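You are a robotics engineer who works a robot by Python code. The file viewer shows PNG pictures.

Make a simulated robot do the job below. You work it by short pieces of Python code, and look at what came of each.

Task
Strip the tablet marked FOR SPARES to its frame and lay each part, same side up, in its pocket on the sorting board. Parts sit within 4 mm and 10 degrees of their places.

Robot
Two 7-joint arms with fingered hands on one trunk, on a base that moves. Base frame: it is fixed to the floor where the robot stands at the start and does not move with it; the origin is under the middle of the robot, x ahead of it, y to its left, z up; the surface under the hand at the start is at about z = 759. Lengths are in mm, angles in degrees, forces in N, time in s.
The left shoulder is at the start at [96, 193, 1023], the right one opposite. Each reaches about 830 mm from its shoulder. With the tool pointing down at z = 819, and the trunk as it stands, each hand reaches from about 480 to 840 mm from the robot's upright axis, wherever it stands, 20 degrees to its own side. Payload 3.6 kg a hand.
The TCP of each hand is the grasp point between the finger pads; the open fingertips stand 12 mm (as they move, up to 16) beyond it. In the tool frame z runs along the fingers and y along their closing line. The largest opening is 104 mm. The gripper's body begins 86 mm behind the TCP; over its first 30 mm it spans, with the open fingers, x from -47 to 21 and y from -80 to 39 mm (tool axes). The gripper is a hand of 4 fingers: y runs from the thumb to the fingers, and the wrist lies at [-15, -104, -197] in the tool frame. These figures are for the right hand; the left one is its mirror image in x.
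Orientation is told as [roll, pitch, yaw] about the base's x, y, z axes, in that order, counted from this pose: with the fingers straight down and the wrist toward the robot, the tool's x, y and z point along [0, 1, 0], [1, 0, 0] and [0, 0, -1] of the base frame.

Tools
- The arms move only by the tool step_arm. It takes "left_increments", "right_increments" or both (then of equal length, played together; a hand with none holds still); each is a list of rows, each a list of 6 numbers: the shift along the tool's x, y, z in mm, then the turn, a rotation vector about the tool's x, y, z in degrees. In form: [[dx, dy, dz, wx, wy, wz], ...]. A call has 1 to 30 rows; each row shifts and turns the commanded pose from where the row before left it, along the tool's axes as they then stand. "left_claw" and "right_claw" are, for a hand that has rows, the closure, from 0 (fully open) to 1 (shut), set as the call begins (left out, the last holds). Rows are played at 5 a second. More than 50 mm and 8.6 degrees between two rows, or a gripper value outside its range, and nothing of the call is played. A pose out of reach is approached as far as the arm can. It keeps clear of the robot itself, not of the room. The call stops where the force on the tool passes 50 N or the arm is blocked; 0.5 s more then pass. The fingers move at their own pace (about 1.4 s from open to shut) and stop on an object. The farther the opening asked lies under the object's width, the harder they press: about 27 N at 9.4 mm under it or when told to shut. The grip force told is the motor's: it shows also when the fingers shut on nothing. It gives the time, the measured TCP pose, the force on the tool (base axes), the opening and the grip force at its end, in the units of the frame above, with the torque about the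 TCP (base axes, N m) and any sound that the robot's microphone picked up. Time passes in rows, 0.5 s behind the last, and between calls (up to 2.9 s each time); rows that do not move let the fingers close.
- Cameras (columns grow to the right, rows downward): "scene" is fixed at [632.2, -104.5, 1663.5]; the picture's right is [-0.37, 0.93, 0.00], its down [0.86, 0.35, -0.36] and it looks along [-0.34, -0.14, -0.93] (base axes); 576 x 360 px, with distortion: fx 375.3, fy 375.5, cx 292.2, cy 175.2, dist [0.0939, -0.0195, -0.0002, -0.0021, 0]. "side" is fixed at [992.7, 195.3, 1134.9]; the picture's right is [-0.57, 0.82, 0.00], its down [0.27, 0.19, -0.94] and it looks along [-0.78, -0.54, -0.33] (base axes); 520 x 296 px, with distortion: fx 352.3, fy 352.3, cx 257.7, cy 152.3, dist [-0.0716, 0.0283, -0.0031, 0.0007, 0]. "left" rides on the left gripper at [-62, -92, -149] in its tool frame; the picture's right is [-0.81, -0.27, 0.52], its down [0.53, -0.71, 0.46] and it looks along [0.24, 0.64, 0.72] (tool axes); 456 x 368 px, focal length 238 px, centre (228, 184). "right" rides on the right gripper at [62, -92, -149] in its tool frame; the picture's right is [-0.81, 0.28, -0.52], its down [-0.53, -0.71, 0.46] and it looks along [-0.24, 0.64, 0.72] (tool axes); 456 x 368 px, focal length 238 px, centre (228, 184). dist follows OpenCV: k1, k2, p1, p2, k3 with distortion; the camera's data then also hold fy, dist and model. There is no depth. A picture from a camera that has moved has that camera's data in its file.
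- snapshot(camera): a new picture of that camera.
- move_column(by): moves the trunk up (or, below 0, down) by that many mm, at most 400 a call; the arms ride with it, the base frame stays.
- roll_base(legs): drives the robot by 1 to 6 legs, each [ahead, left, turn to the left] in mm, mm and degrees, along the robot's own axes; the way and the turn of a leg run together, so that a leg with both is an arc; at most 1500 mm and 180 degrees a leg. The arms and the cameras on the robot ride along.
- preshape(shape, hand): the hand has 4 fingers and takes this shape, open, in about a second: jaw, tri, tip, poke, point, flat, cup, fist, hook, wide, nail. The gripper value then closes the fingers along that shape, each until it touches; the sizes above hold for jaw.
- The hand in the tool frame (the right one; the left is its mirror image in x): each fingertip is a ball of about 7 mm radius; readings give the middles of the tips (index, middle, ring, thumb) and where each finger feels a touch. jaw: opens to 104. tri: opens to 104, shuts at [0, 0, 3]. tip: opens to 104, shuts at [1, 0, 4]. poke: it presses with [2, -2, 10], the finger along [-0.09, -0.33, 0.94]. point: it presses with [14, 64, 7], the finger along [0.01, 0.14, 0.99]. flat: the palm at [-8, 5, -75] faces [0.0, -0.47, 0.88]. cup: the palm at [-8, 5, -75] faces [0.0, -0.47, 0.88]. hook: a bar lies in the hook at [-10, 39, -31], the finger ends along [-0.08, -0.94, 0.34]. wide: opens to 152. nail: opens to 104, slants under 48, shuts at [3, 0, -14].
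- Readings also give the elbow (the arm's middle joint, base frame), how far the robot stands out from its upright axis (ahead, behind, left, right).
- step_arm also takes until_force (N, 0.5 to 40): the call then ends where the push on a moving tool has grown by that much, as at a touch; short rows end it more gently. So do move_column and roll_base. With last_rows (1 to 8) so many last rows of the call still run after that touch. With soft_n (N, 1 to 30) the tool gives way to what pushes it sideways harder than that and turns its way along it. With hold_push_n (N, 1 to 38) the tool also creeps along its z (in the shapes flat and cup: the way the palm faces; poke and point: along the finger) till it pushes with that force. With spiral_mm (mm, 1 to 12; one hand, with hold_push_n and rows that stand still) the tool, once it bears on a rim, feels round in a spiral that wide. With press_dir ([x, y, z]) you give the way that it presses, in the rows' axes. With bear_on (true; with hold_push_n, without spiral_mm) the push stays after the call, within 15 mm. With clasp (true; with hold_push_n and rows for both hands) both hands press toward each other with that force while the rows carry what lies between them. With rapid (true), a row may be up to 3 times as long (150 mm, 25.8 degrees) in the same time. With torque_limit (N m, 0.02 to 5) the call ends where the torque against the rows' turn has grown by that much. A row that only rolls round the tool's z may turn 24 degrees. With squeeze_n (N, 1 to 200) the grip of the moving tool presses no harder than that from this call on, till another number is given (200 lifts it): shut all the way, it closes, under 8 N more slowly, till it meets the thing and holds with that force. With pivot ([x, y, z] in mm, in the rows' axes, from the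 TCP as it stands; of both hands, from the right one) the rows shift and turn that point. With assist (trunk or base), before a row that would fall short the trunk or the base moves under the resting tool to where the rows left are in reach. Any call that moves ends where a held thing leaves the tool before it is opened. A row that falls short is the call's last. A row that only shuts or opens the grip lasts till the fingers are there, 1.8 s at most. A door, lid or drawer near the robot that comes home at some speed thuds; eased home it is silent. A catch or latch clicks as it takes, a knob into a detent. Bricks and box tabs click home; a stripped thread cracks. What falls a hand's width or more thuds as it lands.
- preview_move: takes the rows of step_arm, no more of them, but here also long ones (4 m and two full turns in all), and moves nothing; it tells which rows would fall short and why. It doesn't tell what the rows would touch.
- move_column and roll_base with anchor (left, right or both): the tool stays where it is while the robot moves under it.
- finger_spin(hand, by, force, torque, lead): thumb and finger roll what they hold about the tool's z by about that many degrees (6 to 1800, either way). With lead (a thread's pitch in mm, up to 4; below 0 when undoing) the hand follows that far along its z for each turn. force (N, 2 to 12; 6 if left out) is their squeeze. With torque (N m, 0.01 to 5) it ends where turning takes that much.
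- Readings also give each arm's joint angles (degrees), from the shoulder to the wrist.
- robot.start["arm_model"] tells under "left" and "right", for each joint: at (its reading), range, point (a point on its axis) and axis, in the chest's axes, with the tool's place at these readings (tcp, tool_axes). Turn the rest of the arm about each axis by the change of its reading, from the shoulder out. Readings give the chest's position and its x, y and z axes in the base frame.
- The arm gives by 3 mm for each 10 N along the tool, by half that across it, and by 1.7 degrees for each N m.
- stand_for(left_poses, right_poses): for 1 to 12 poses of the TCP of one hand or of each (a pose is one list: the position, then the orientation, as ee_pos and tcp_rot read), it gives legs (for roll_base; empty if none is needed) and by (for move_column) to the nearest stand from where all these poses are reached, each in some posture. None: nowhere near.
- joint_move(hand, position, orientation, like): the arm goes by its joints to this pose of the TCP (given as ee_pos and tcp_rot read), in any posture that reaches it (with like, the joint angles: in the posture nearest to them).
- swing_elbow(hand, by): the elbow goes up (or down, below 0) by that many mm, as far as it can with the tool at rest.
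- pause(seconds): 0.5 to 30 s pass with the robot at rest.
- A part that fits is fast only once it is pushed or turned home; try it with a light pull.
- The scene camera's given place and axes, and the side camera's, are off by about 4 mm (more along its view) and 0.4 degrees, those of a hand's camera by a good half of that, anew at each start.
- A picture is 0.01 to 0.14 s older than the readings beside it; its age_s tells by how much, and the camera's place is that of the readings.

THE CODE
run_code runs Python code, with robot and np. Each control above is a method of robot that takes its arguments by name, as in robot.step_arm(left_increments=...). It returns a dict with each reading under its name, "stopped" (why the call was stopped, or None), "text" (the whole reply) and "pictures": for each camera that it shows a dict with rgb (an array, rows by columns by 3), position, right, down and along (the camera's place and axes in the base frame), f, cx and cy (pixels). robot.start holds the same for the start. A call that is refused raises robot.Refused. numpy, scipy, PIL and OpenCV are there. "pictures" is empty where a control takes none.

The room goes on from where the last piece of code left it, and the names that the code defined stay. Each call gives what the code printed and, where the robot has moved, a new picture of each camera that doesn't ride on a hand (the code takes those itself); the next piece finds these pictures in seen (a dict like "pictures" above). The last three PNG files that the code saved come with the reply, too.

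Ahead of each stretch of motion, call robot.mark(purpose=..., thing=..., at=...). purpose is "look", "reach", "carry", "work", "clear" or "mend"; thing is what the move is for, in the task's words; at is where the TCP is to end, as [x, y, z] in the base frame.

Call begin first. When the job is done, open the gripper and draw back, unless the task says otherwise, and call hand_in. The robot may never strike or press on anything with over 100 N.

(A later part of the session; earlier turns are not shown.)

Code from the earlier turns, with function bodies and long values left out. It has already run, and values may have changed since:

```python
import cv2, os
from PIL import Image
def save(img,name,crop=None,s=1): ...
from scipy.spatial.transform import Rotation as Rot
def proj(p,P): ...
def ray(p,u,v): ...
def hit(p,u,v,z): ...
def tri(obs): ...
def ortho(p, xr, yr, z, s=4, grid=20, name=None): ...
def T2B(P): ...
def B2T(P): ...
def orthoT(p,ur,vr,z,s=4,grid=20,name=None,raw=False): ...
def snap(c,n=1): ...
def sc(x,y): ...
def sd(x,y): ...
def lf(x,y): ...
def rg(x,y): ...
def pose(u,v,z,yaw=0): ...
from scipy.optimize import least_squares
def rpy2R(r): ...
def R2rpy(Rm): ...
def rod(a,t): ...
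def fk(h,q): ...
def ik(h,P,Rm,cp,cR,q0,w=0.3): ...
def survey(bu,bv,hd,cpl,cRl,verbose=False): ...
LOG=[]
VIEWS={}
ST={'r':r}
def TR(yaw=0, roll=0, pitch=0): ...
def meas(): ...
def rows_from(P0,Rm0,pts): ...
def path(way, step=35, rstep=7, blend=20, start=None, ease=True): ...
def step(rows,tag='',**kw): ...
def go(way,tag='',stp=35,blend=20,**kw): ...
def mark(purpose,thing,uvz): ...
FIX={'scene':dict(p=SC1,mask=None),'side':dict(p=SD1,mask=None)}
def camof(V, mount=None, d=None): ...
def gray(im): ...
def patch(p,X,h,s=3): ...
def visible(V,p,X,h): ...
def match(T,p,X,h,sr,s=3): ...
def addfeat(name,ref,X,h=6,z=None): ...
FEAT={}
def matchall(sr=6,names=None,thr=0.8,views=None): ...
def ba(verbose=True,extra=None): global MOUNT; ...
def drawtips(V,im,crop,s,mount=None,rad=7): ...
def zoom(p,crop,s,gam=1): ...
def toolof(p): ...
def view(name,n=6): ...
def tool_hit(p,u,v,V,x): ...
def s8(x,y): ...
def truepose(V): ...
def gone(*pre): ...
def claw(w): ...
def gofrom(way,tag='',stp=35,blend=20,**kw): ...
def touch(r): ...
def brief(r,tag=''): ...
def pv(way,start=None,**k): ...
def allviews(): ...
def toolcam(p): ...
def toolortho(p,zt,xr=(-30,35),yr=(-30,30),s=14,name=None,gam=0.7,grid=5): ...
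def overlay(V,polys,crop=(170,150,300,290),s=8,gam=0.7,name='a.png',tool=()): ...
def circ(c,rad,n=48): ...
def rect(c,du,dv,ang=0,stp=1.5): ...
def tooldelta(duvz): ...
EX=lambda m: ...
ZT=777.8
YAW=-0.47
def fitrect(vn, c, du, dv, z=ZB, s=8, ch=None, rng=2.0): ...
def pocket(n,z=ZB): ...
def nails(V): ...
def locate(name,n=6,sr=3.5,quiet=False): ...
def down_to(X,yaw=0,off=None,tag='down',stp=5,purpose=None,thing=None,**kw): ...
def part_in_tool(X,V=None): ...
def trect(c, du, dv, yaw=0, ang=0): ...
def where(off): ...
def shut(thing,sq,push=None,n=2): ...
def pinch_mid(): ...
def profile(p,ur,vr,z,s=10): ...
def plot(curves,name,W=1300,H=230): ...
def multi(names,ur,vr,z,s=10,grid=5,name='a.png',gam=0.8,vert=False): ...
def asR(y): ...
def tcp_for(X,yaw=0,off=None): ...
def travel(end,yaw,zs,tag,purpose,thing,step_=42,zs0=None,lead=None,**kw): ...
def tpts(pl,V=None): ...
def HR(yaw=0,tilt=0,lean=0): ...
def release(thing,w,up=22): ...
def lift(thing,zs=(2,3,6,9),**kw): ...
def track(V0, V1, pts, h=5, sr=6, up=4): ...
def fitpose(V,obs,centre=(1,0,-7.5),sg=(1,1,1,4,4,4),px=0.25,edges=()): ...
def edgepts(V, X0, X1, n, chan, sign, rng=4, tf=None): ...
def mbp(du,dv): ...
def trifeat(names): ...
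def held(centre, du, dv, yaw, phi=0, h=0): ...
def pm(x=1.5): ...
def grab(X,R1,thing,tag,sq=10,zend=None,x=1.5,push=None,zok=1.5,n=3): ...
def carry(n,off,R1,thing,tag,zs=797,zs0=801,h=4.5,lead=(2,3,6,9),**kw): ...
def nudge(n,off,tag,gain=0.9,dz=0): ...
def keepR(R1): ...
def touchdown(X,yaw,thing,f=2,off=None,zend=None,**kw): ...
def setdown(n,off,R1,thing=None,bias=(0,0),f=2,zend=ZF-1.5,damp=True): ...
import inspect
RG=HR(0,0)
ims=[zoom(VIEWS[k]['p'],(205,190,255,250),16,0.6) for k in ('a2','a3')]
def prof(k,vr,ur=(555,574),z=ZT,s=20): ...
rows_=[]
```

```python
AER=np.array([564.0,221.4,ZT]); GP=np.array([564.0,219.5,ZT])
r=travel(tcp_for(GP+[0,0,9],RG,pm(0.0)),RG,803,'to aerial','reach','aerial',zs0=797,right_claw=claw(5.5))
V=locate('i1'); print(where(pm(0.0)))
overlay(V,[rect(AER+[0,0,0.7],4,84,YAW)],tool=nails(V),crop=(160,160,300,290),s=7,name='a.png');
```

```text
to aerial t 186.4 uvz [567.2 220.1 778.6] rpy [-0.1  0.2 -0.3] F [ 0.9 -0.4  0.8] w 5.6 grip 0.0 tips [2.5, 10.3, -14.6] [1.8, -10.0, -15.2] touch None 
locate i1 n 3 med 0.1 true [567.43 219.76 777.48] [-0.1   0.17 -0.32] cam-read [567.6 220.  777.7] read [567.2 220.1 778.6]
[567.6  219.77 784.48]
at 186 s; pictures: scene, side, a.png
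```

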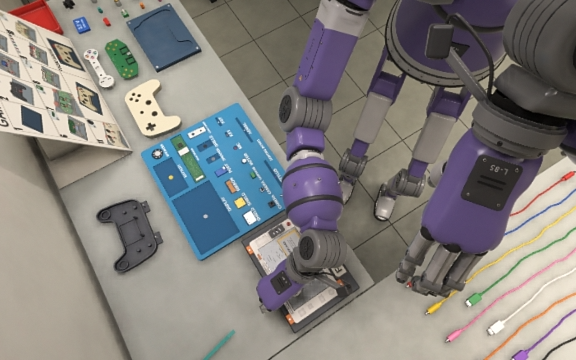

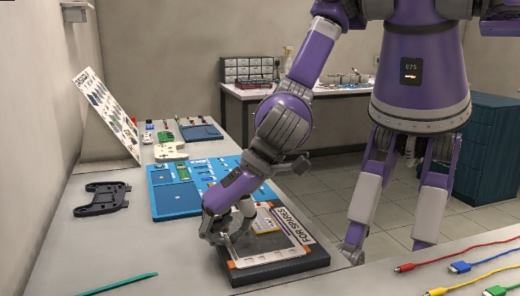

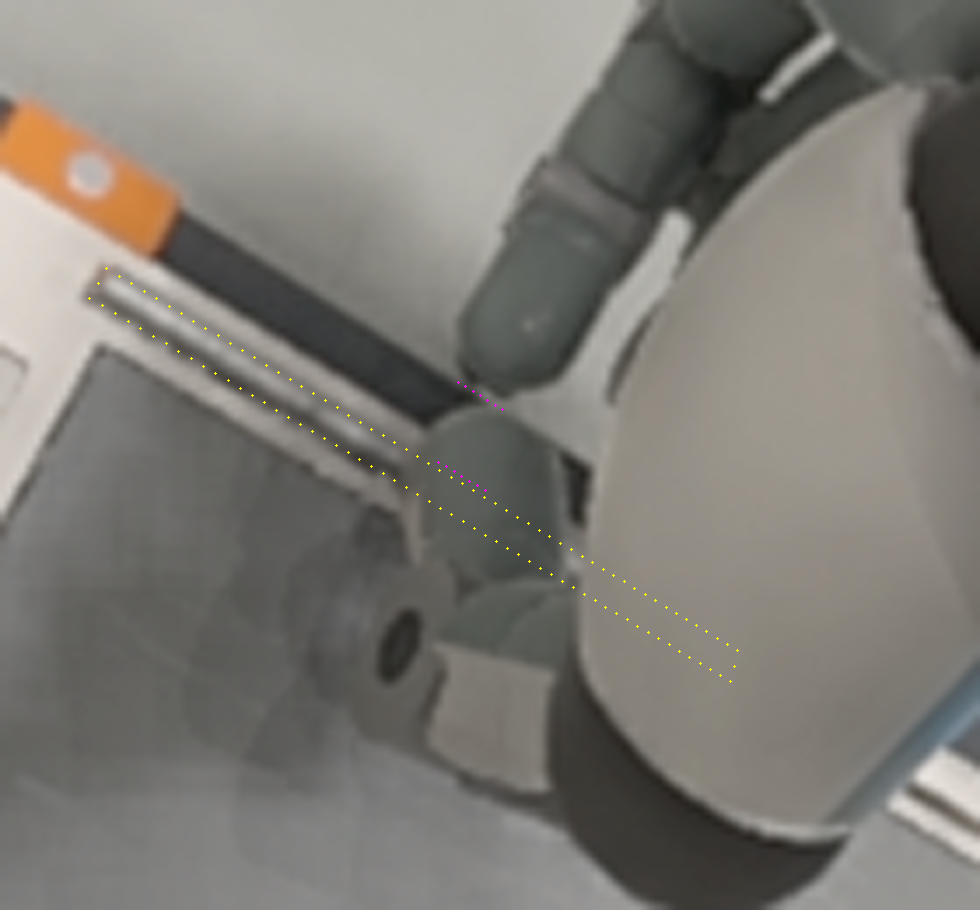

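```python
def touchdown(X,yaw,thing,f=2,off=None,zend=None,first=1.5,**kw):
    off=pinch_mid() if off is None else np.asarray(off,float); R1=keepR(asR(yaw)); P0,Rm0=ST['true']
    c=B2T(P0+Rm0@off); err=np.array(X[:2])-c[:2]; cor=err-np.clip(0.4*err,-0.55,0.55); zend=X[2]-2.5 if zend is None else zend
    zs=[c[2]-first]
    while zs[-1]>zend+0.01: zs.append(max(zend,zs[-1]-(3 if zs[-1]>X[2]+7.5 else 1.2)))
    pts=[(T2B([*(c[:2]+cor),z])-R1@off,R1) for z in zs]
    mark('reach',thing,B2T(T2B(X)-R1@off))
    return step(rows_from(P0,Rm0,pts),'touch',until_force=f,**kw)
O=np.array([0,-0.7,-7.0])
r=touchdown(GP,RG,'aerial',off=O,first=0.3)
V=locate('i2'); V['skip']=True; print(where(O),[where(t) for t in (touch(r) or []) if t])
overlay(V,[rect(AER+[0,0,0.7],4,84,YAW)],tool=nails(V),crop=(160,160,300,290),s=7,name='a.png');
```

```text
touch t 188.5 uvz [565.  219.4 770.5] rpy [ 0.   0.2 -0.8] F [-0.3  0.1 -0.2] w 5.6 grip 0.0 tips [2.5, 10.3, -14.6] [1.8, -10.0, -15.2] touch None 
locate i2 n 3 med 0.12 true [565.12 219.65 769.55] [ 0.1   0.19 -0.73] cam-read [563.6 219.9 769.8] read [565.  219.4 770.5]
[564.45 219.65 776.55] []
at 188 s; pictures: scene, side, a.png
```

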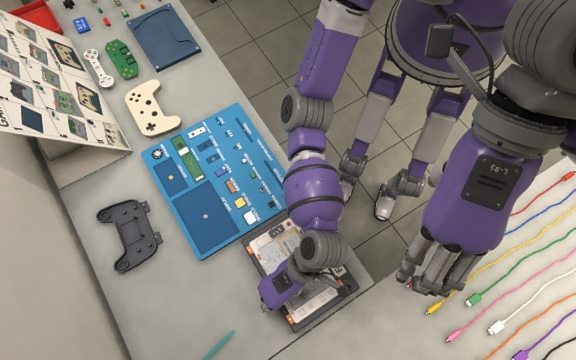

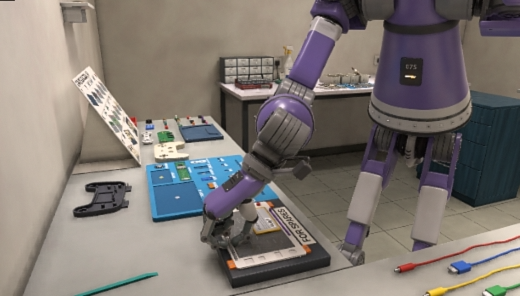

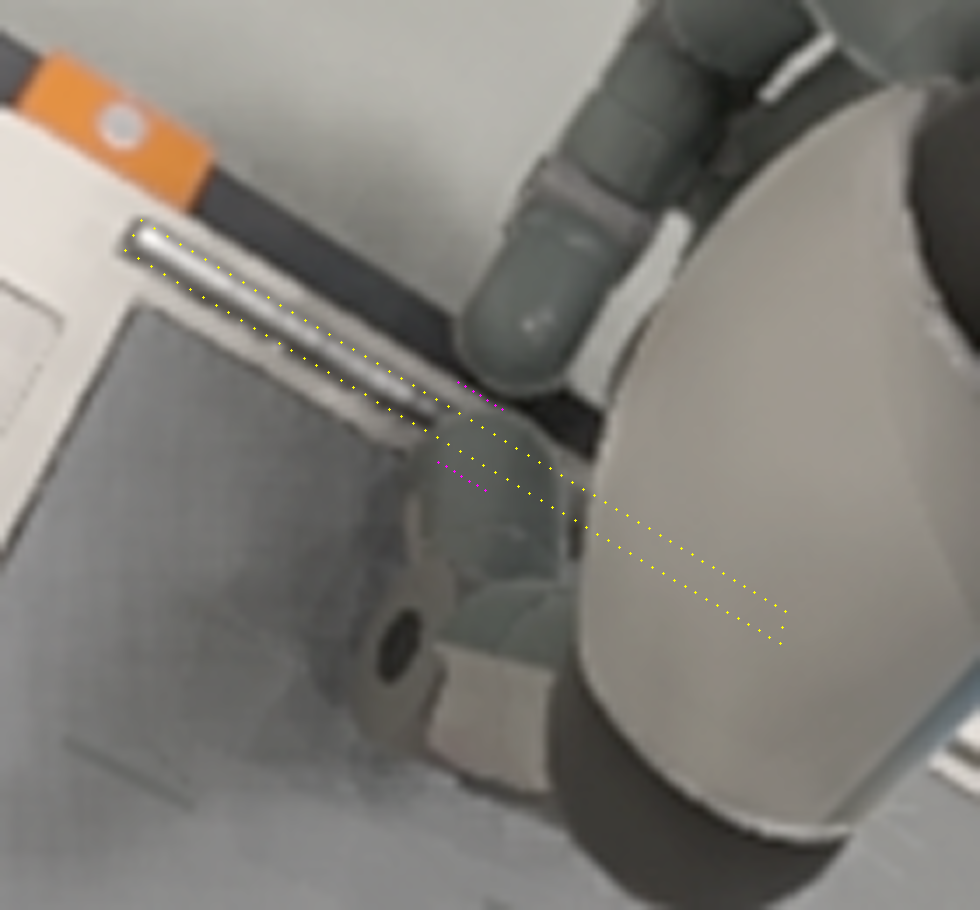

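```python
print([(k,np.round(F['X'],1).tolist()) for k,F in FEAT.items() if 'i2' in F['obs']])
Image.fromarray(zoom(VIEWS['i2']['p'],(0,0,456,368),3,0.7)).save('a.png')
multi(['a2','i2'],(500,600),(200,310),ZT,s=8,name='b.png')
```

```text
[('cl3', [575.9, 269.9, 777.0]), ('dc3', [557.9, 260.0, 777.7]), ('key1', [564.8, 119.1, 778.0])]
at 188 s; pictures: a.png, b.png
```

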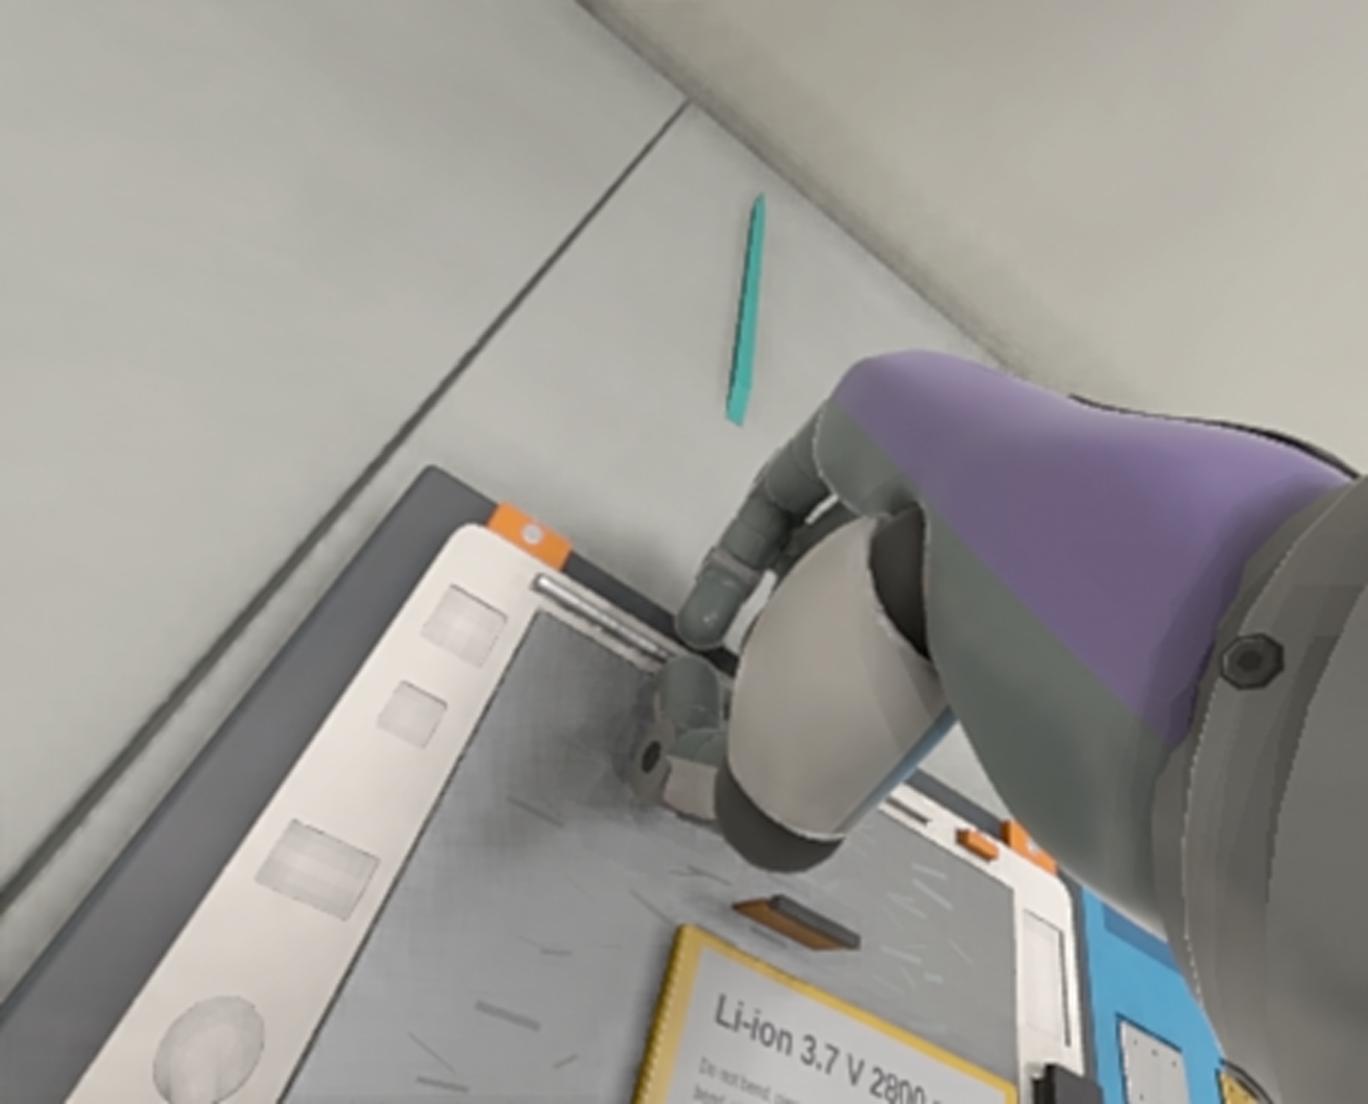

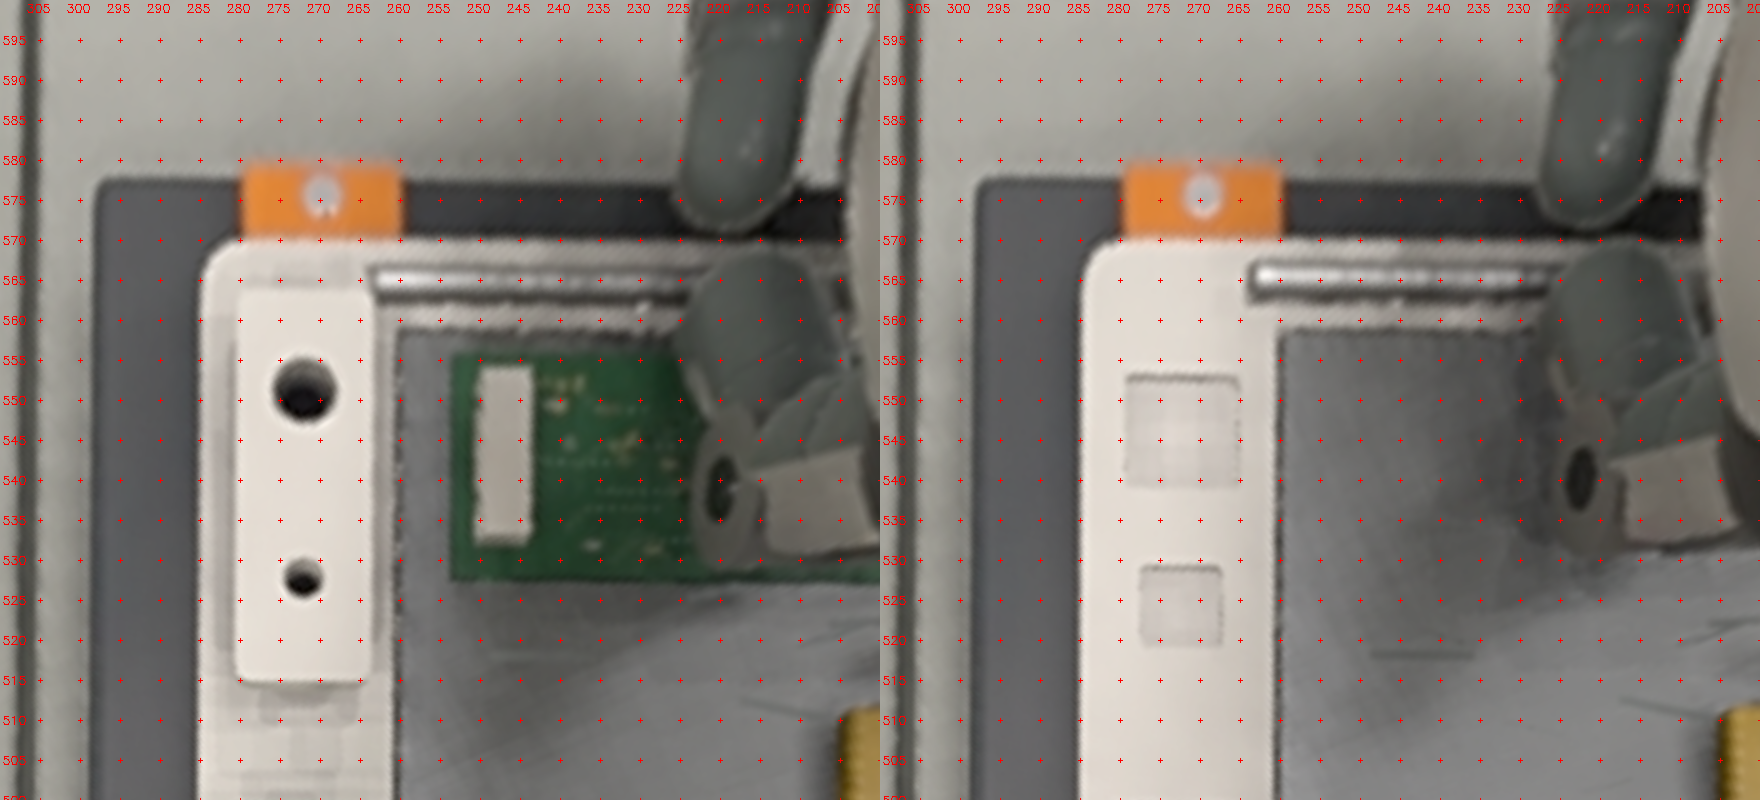

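```python
mark('reach','aerial',B2T(ST['true'][0])+[-0.3,0,-1])
rows=[tooldelta((-0.3,0,0.2)),[0]*6]+[tooldelta((0,0,-0.5))]*6
r=step(rows,'touch',until_force=2.5,right_claw=claw(2.4))
V=locate('i3'); V['skip']=True; print(where(O),[where(t) for t in (touch(r) or []) if t])
multi(['i2','i3'],(545,585),(200,250),ZT,s=14,name='b.png')
```

```text
touch t 190.4 uvz [564.3 220.6 771.7] rpy [ 0.   0.2 -0.8] F [0.3 0.1 1.5] w 0.0 grip 5.7 tips [5.0, 3.7, -14.9] [3.0, -7.4, -13.4] touch [[8.0, -0.8, -9.1], None, None, [1.1, -3.0, -7.5]] STOP stopped in row 6 (right hand): the force on the tool changed by as much as was asked; the commanded pose now l
locate i3 n 3 med 0.13 true [564.87 219.64 770.45] [ 0.15  0.19 -0.79] cam-read [565.3 219.  771.7] read [564.3 220.6 771.7]
[564.19 219.64 777.45] [array([564.21, 227.63, 779.57]), array([561.91, 220.77, 777.96])]
at 190 s; pictures: scene, side, b.png
```

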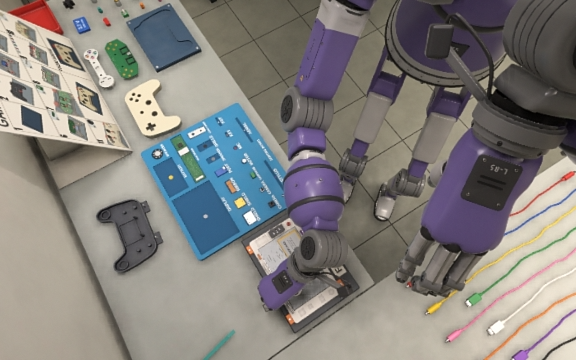

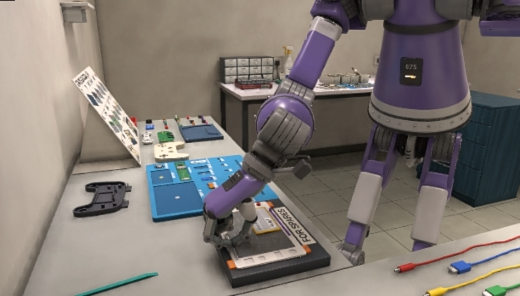

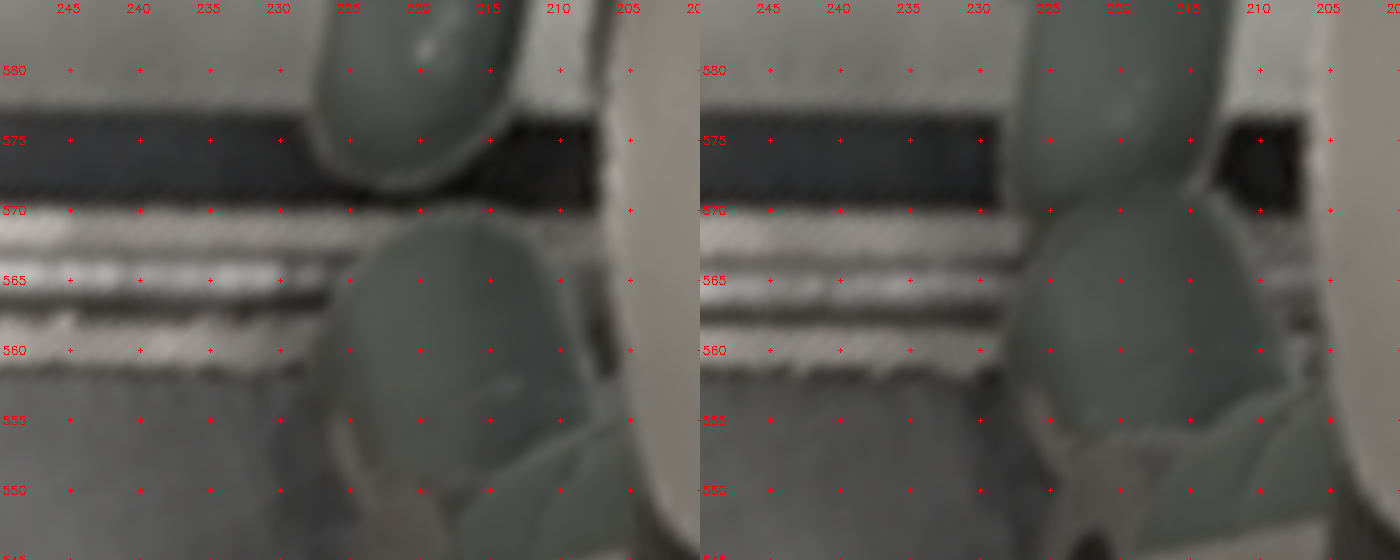

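```python
RA=HR(0,-12,-3); O=np.array([0,-1.0,-8.0])
P0,Rm0=ST['true']; c=where(O); print(c)
R1=keepR(RA); Rh=Rot.from_matrix(Rm0)*Rot.from_rotvec(0.5*Rot.from_matrix(Rm0.T@R1).as_rotvec()); Rh=Rh.as_matrix()
tg=np.array([563.8,219.5,783.5])
pts=[(P0+[0,0,2.5],Rm0),(T2B(tg)-Rh@O,Rh),(T2B(tg)-R1@O,R1)]
rows=rows_from(P0,Rm0,pts); print(np.round(rows,1))
t=robot.preview_move(right_increments=rows)['text'].split('\nright fingertips')[0]; print(t[:200])
if 'every row is in reach' in t:
    mark('mend','aerial',B2T(pts[-1][0]))
    r=step(rows,'retry',right_claw=1-3.4/104)
    V=locate('i4'); print(where(O))
    overlay(V,[rect(AER+[0,0,0.7],4,84,YAW)],tool=nails(V),crop=(160,160,300,290),s=7,name='a.png');
```

```text
[563.89 219.64 778.45]
[[ 0.  -0.  -2.5  0.   0.   0. ]
 [ 0.1 -0.9 -2.5  5.9  1.4 -0.3]
 [ 0.2 -0.8  0.1  5.9  1.4 -0.3]]
every row is in reach
retry t 191.5 uvz [562.  220.  776.3] rpy [ 2.6 11.8  0.5] F [0.  0.5 1.4] w 3.2 grip 0.0 tips [3.5, 9.1, -14.5] [3.1, -9.9, -13.1] touch None 
locate i4 n 4 med 0.76 true [561.23 220.49 775.85] [ 2.7  11.8   0.59] cam-read [561.3 220.8 775.5] read [562.  220.  776.3]
[561.89 220.12 783.88]
at 192 s; pictures: scene, side, a.png
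```

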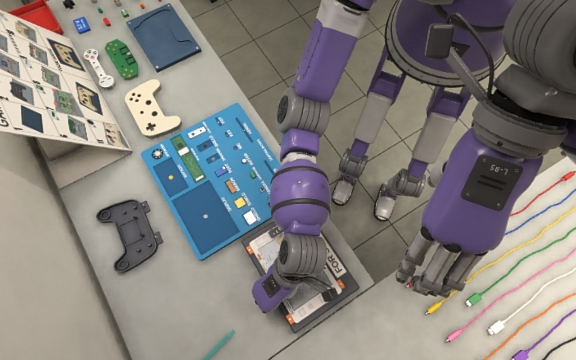

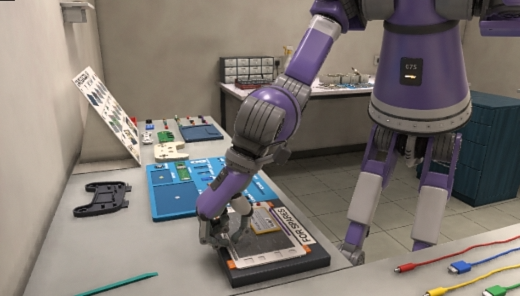

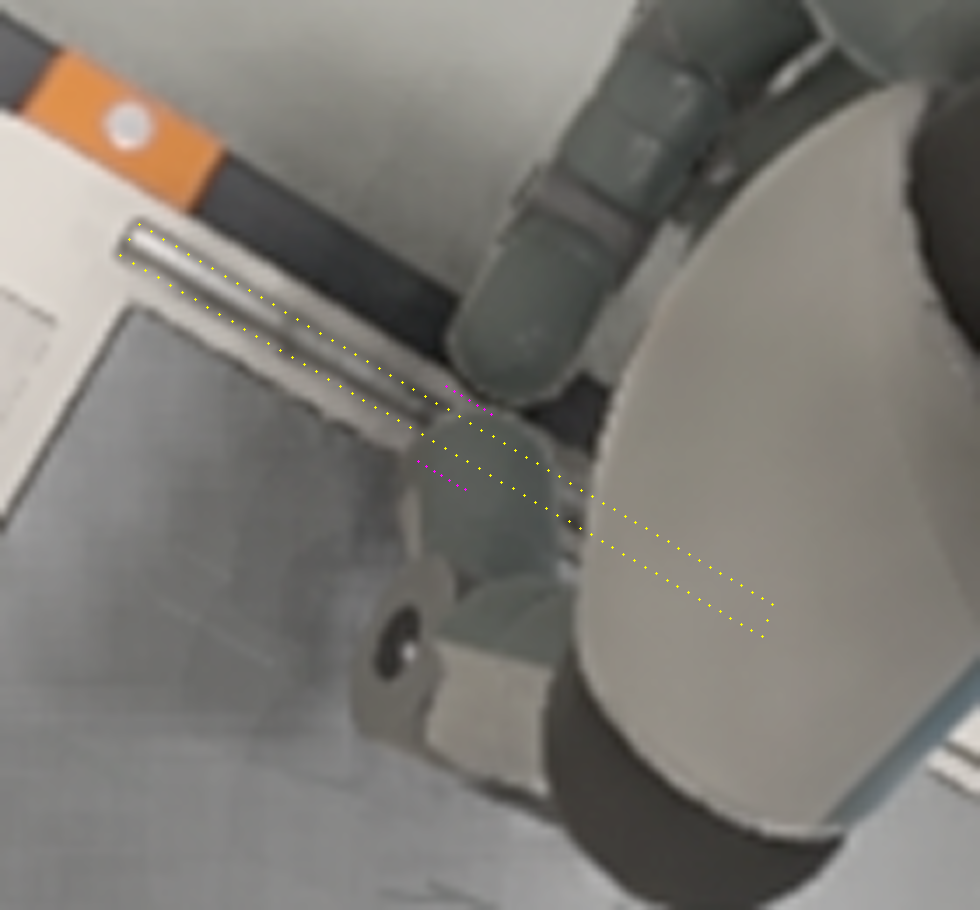

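```python
print([k for k,F in FEAT.items() if 'gone' not in F and F['X'][1]>70])
multi(['a2','i2','i4'],(455,585),(95,300),783.4,s=3,grid=10,name='a.png')
```

```text
['cl1', 'cl2', 'cl3', 'cl4', 'fs1', 'fs2', 'fs3', 'fs4', 'fs5', 'bar1', 'bar2', 'li1', 'li2', 'li3', 'mic', 'dc1', 'dc2', 'dc3', 'key1', 'grille', 'x_lab1', 'x_lab2', 'x_O', 'x_F', 'x_R', 'x_fr', 'x_cl', 'li_F', 'li_c1', 'li_c2', 'li_t']
at 192 s; pictures: a.png
```

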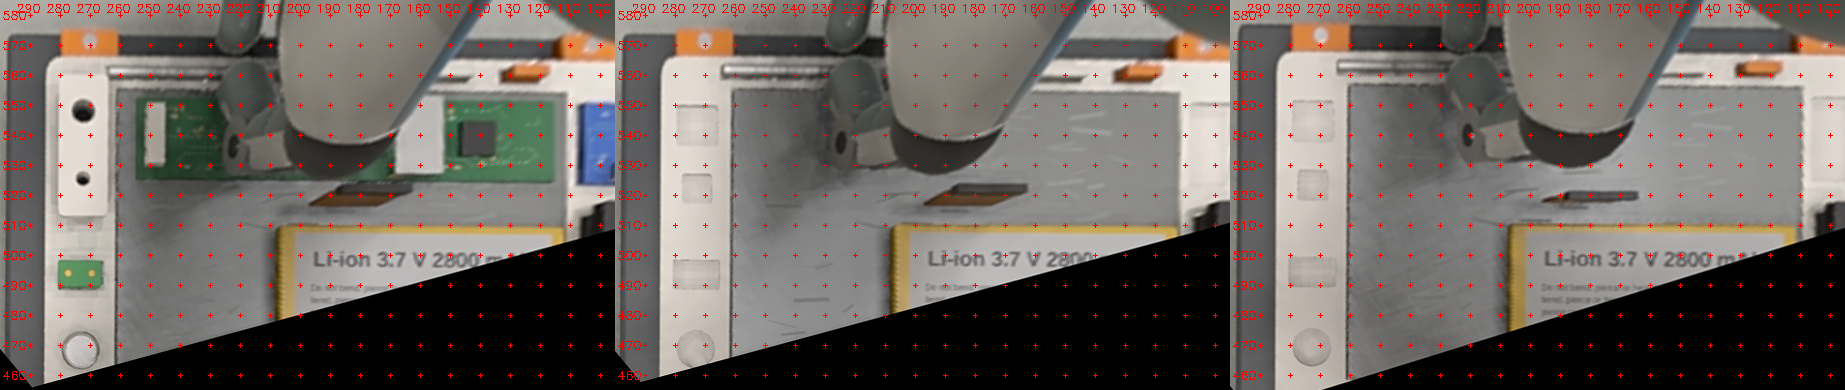

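```python
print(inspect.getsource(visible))
print([(k,np.round(FEAT[k]['X'],1).tolist(),FEAT[k]['h'],FEAT[k]['ref']) for k in ['li1','li2','li3','li_F','li_c1','li_c2','li_t','x_fr','x_cl','cl3','cl4']])
addfeat('li_a','a2',[498.5,191,783.4],h=5); addfeat('li_b','a2',[498.5,168,783.4],h=5); addfeat('li_d','a2',[498.5,150,783.4],h=5)
addfeat('y_fc','a2',[568.5,283,ZT],h=4); addfeat('y_fx','a2',[581,297,773.3],h=4)
nm=['li_a','li_b','li_d','y_fc','y_fx']
old=[k for k in VIEWS if k[0] not in 'i']
matchall(2.5,names=nm,thr=0.88,views=old); trifeat(nm)
```

```text
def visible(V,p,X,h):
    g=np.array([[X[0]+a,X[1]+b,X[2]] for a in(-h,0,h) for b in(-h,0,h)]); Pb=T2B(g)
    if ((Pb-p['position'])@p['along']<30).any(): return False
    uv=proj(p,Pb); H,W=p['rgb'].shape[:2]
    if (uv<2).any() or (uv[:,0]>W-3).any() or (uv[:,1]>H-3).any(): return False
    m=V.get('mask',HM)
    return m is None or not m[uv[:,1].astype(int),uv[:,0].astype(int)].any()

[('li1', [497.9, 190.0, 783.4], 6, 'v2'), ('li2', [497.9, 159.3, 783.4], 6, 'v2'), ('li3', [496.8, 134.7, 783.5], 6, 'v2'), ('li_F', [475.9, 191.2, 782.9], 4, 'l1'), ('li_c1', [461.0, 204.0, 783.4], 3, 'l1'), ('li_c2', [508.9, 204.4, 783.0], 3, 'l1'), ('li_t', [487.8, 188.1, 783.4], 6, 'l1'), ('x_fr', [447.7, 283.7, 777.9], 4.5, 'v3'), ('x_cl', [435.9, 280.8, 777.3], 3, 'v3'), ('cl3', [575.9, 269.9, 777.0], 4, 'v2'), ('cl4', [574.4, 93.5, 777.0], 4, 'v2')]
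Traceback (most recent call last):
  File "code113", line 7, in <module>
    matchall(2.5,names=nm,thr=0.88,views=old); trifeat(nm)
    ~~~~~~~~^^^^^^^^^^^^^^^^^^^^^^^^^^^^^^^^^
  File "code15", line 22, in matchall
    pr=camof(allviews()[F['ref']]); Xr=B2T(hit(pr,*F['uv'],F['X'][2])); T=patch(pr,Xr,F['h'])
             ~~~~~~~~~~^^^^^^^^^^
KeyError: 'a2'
at 192 s; pictures: none, as the robot has not moved
```

```python
for k,X,h in [('li_a',[498.5,191,783.4],4.5),('li_b',[498.5,168,783.4],4.5),('li_d',[498.5,150,783.4],4.5),('y_fc',[568.5,283,ZT],4),('y_fx',[581,297,773.3],4)]: addfeat(k,'a1',X,h=h)
matchall(2.5,names=nm,thr=0.88,views=old); trifeat(nm)
def relocate(name,sr=2.5):
    V=VIEWS[name]; sk=V.pop('skip',None)
    for it in range(2):
        matchall(sr if it==0 else 1.5,views=[name],thr=0.85)
        fn=[k for k in FEAT if name in FEAT[k]['obs'] and len(FEAT[k]['obs'])>=3]
        Xb=T2B(np.array([FEAT[k]['X'] for k in fn])); ob=np.array([FEAT[k]['obs'][name] for k in fn])
        def f(d):
            e=(proj(camof(V,None,d),Xb)-ob).ravel()/0.15
            return np.r_[d/[.7,.7,.7,.07,.07,.07],np.sign(e)*np.sqrt(2*np.log1p(e*e/2)*2)]
        V['d']=least_squares(f,V['d']).x
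    P,Rm=truepose(V); e=np.linalg.norm(proj(camof(V),Xb)-ob,axis=1)
    print(name,np.round(B2T(P),2),dict(zip(fn,np.round(e,2))))
    if sk: V['skip']=sk
    return P,Rm
print()
for k in ['i1','i2','i3']: relocate(k)
ST['true']=relocate('i4'); print(where(O))
```

```text
li_a [498.6 191.  783.5] 12 med 0.09 | li_b [498.6 168.  783.4] 11 med 0.1 | li_d [498.6 150.  783.4] 7 med 0.09 | y_fc [568.1 283.  778.4] 17 med 0.23 | y_fx [582.5 297.1 771.1] 9 med 0.14 | 
i1 [566.83 219.79 778.55] {'cl3': np.float64(0.14), 'cl4': np.float64(0.08), 'dc3': np.float64(0.49), 'li_a': np.float64(0.04), 'y_fc': np.float64(0.28), 'y_fx': np.float64(0.13)}
i2 [564.44 219.75 770.7 ] {'cl3': np.float64(0.05), 'dc3': np.float64(0.4), 'key1': np.float64(1.17), 'li_a': np.float64(0.03), 'li_b': np.float64(0.08), 'y_fc': np.float64(0.24), 'y_fx': np.float64(0.2)}
i3 [564.21 219.85 771.71] {'cl3': np.float64(0.07), 'dc3': np.float64(0.25), 'key1': np.float64(1.06), 'li_a': np.float64(0.02), 'li_b': np.float64(0.12), 'y_fc': np.float64(0.25), 'y_fx': np.float64(0.17)}
i4 [560.86 220.51 776.45] {'cl3': np.float64(0.09), 'li2': np.float64(0.05), 'dc3': np.float64(0.56), 'li_a': np.float64(0.07), 'li_b': np.float64(0.05), 'y_fc': np.float64(0.32), 'y_fx': np.float64(0.14)}
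[561.51 220.14 784.48]
at 192 s; pictures: none, as the robot has not moved
```

```python
gone('key1'); FEAT['key1']['obs']={}
r=touchdown(np.array([563.5,219.5,ZT]),RA,'aerial',off=O,first=0.5,f=3,zend=ZT-3)
V=locate('i5'); V['skip']=True; print(where(O),[where(t) for t in (touch(r) or []) if t])
multi(['i4','i5'],(545,585),(200,250),ZT,s=14,name='b.png')
```

```text
touch t 193.9 uvz [563.5 219.1 768.6] rpy [ 2.7 11.7  0.4] F [ 1.1 -0.9  0. ] w 4.6 grip 7.6 tips [3.8, 10.3, -13.8] [2.9, -8.8, -16.4] touch [[-1.2, 4.1, -7.7], None, None, [-0.8, -2.7, -8.9]] STOP stopped in row 9 (right hand): the force on the tool changed by as much as was asked; the commanded pose now l
locate i5 n 6 med 0.09 true [563.29 219.66 768.96] [ 2.62 11.67  0.38] cam-read [564.4 219.3 769. ] read [563.5 219.1 768.6]
[563.93 219.3  776.99] [array([568.86, 218.15, 775.61]), array([562.45, 218.45, 778.17])]
at 194 s; pictures: scene, side, b.png
```

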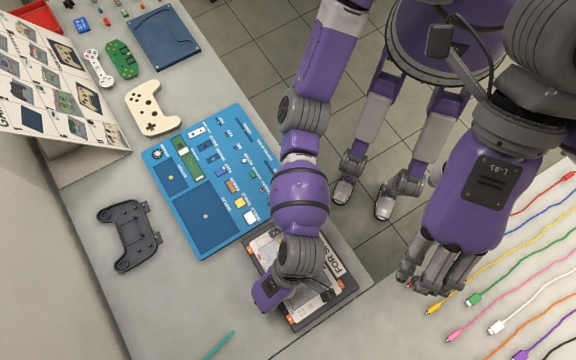

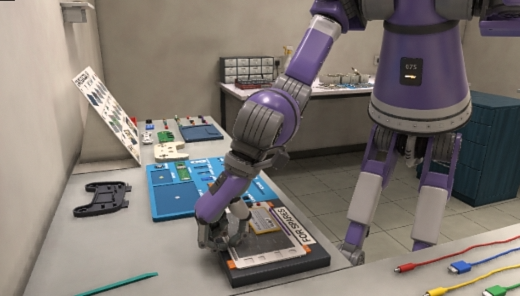

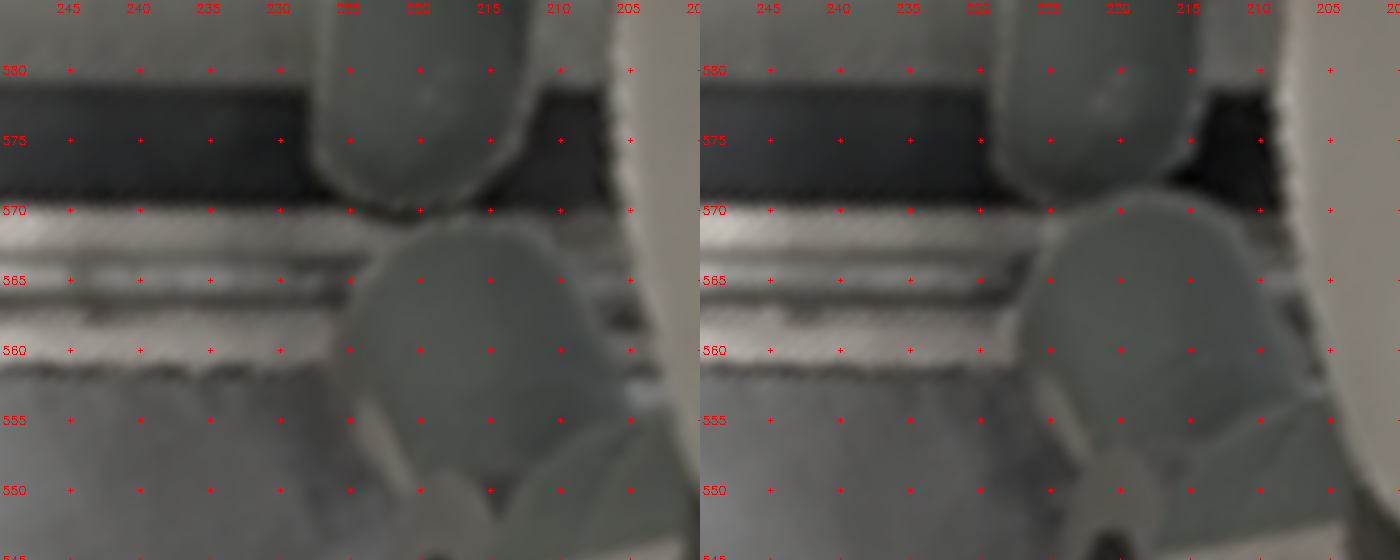

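```python
RA=HR(0,-5,-3); O=np.array([0,-0.8,-8.0])
P0,Rm0=ST['true']; R1=keepR(RA)
tg=np.array([562.8,219.5,783.0])
pts=[(P0+[0,0,1],Rm0),(P0+[0,0,4],Rm0),(T2B(tg)-R1@O,R1)]
rows=rows_from(P0,Rm0,pts)
mark('mend','aerial',B2T(pts[-1][0]))
r=step(rows,'retry',right_claw=1-6.8/104)
V=locate('i6'); print(where(O))
overlay(V,[rect(AER+[-0.4,0,1.2],4,84,YAW)],tool=nails(V),crop=(160,160,300,290),s=7,name='a.png');
```

```text
retry t 195.0 uvz [563.1 218.9 776.2] rpy [ 3.2  4.8 -0.4] F [ 0.2  0.  -0.9] w 8.2 grip 0.1 tips [4.3, 11.3, -13.8] [2.9, -10.7, -15.0] touch None 
locate i6 n 6 med 0.16 true [562.34 219.59 775.26] [ 3.25  4.85 -0.34] cam-read [563.3 219.3 775.1] read [563.1 218.9 776.2]
[562.22 219.13 783.29]
at 195 s; pictures: scene, side, a.png
```

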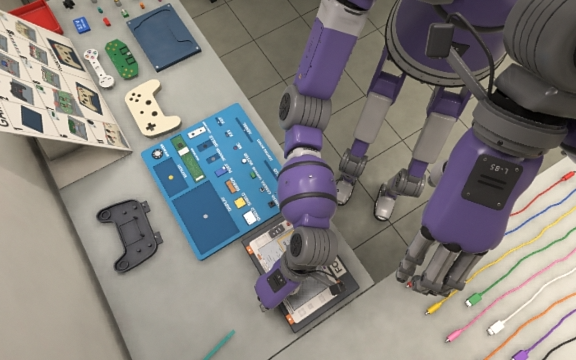

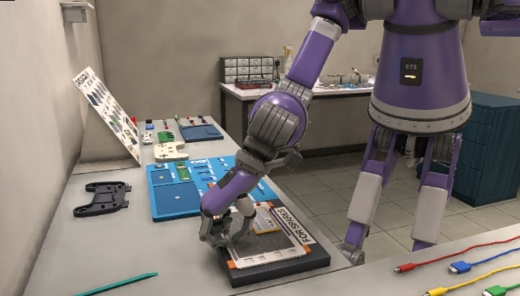

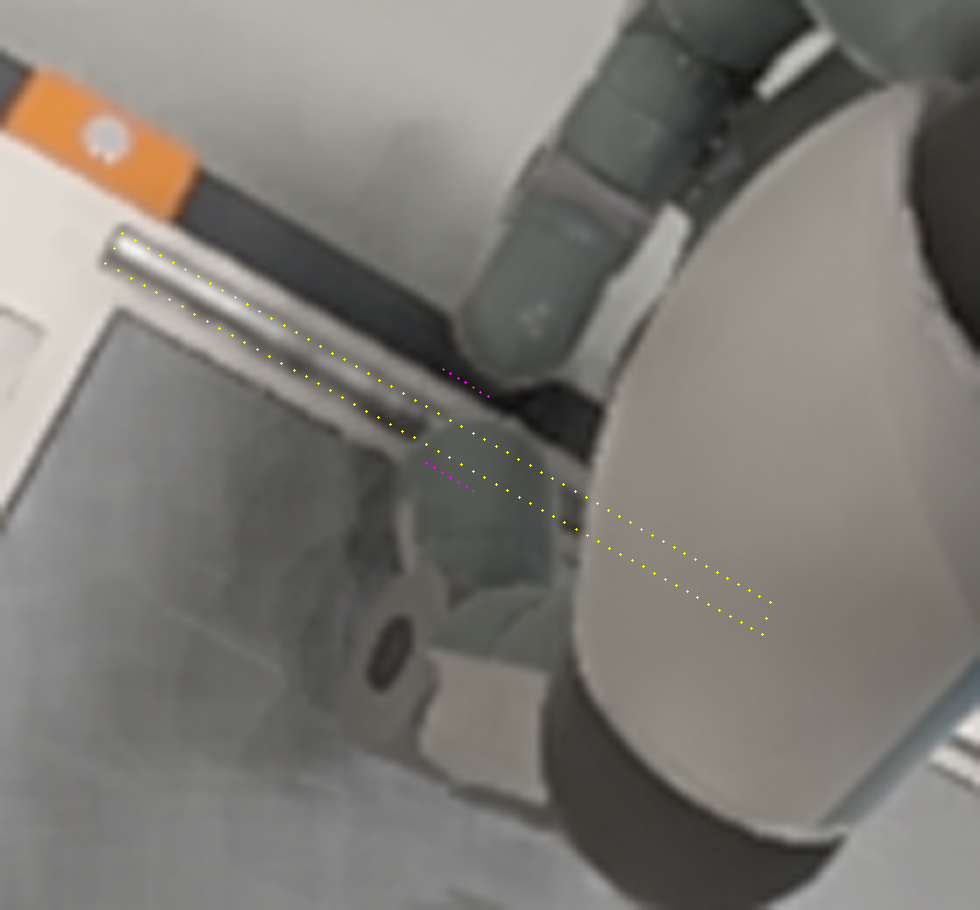

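```python
r=touchdown(np.array([562.8,219.5,ZT]),RA,'aerial',off=O,first=0.3,f=3,zend=ZT-3,right_claw=1-3.5/104)
V=locate('i7'); V['skip']=True; print(where(O),[where(t) for t in (touch(r) or []) if t])
multi(['i6','i7'],(545,585),(200,250),ZT,s=14,name='b.png')
```

```text
touch t 197.2 uvz [563.5 220.5 770.8] rpy [ 3.3  5.  -0.3] F [-1.5 -1.5  1.3] w 4.4 grip 0.0 tips [3.0, 8.9, -13.8] [2.0, -9.5, -14.8] touch [[9.2, 5.1, -6.9], None, None, None] STOP stopped in row 8 (right hand): the force on the tool changed by as much as was asked; the commanded pose now l
locate i7 n 6 med 0.11 true [562.64 220.13 770.08] [ 3.3   4.98 -0.38] cam-read [561.7 219.7 769.2] read [563.5 220.5 770.8]
[562.53 219.67 778.11] [array([568.42, 228.88, 777.03])]
at 197 s; pictures: scene, side, b.png
```

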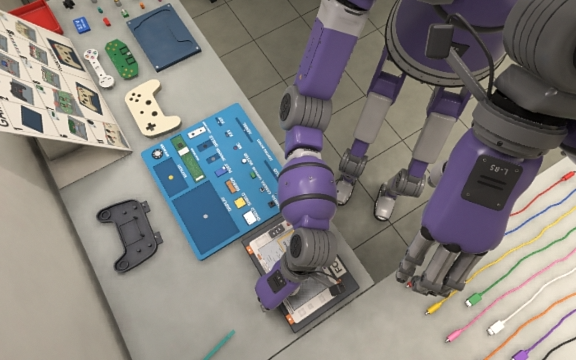

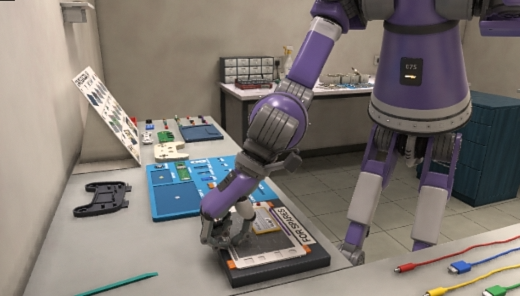

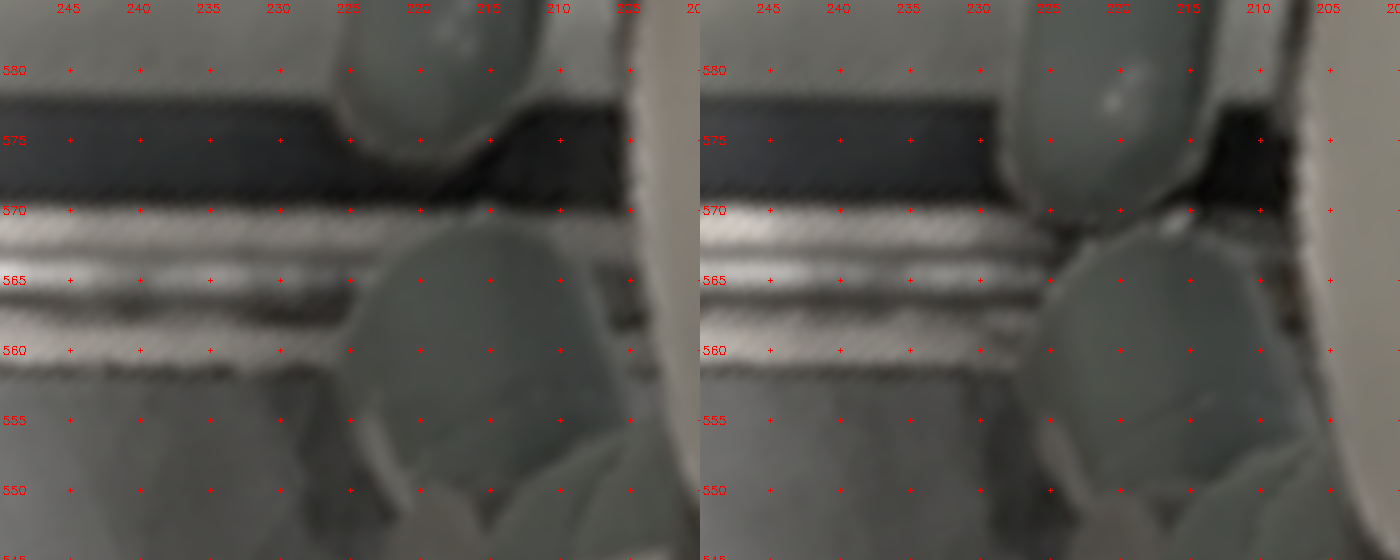

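```python
mark('work','aerial',B2T(ST['true'][0]))
r=step([[0]*6]*4,'press',hold_push_n=4)
V=locate('i8'); V['skip']=True; print(where(O),[where(t) for t in (touch(r) or []) if t])
tt=touch(r)
if tt and tt[0] and where(tt[0])[2]>776.3:
    r=shut('aerial',9,push=4,n=4)
    V=locate('i9'); V['skip']=True; print(where(O),[where(t) for t in (touch(r) or []) if t])
    multi(['i8','i9'],(545,585),(200,250),ZT,s=14,name='b.png')
```

```text
press t 198.2 uvz [563.7 220.7 770.7] rpy [ 3.3  4.8 -0.3] F [-0.1  0.   3.7] w 4.5 grip 0.1 tips [3.0, 8.9, -13.8] [2.0, -9.5, -14.8] touch [[7.2, 5.9, -6.6], None, None, None] 
    {'left_mean force': [0.28, -0.25, -0.35], 'right_mean force': [-0.17, -0.12, 3.16]}
locate i8 n 6 med 0.09 true [562.87 220.39 770.  ] [ 3.39  4.84 -0.33] cam-read [563.  220.4 769.7] read [563.7 220.7 770.7]
[562.75 219.92 778.03] [array([569.38, 227.15, 776.49])]
shut t 199.9 uvz [563.9 220.4 770.3] rpy [ 3.3  4.8 -0.3] F [ 1.  -0.7  3.3] w 0.6 grip 9.2 tips [3.9, 7.2, -14.3] [2.0, -7.9, -14.8] touch [[0.5, 1.9, -8.0], None, None, [-0.4, -2.8, -8.6]] 
    {'left_mean force': [0.1, -0.27, -0.23], 'right_mean force': [1.43, -1.29, 3.47]}
locate i9 n 6 med 0.04 true [563.78 220.19 769.88] [ 3.28  4.87 -0.39] cam-read [563.2 221.3 769.7] read [563.9 220.4 770.3]
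[563.66 219.73 777.9 ] [array([566.35, 220.21, 777.7 ]), array([561.71, 219.31, 778.65])]
at 200 s; pictures: scene, side, b.png
```

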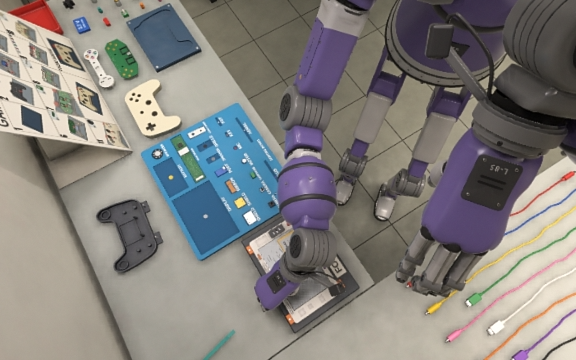

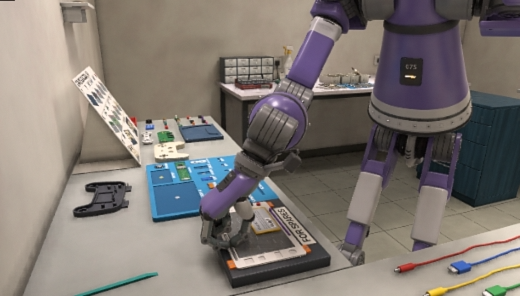

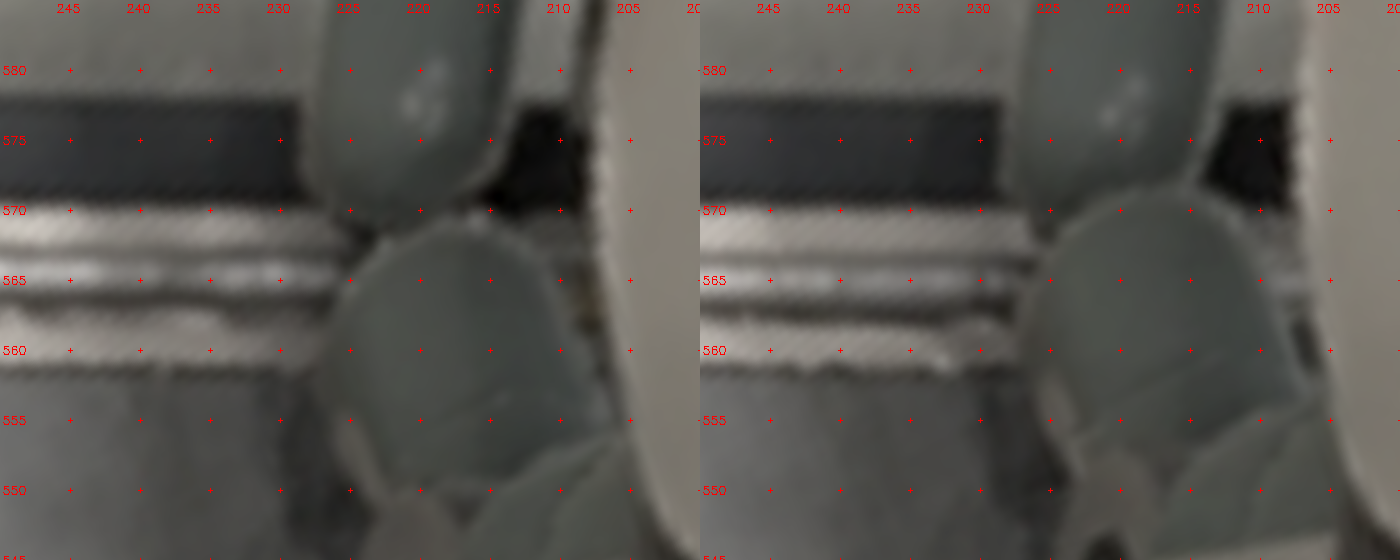

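```python
AX0=np.array([563.7,221.4,ZT+1.0])
OFF=part_in_tool(AX0); print(OFF)
ROD=np.array([part_in_tool(x) for x in rect(AX0,4,84,YAW)])
r=lift('aerial',zs=(1.5,2,3,5,7))
V=locate('j1'); print([t for t in (touch(r) or []) if t])
overlay(V,[rect(AX0,4.4,84,YAW)],tool=[ROD],crop=(150,150,330,300),s=6,name='a.png');
```

```text
[ 1.71521531 -0.84455466 -8.79969997]
lift t 201.3 uvz [561.9 218.5 787.5] rpy [ 3.2  4.8 -0.5] F [-0.1 -0.3 -0.3] w 0.0 grip 8.8 tips [3.9, 4.0, -15.9] [2.0, -7.9, -14.8] touch [[3.1, -1.3, -10.7], None, None, [3.6, -3.2, -7.4]] 
locate j1 n 9 med 0.1 true [562.55 218.67 786.29] [ 3.28  4.9  -0.36] cam-read [563.2 219.3 785.4] read [561.9 218.5 787.5]
[[3.1, -1.3, -10.7], [3.6, -3.2, -7.4]]
at 201 s; pictures: scene, side, a.png
```

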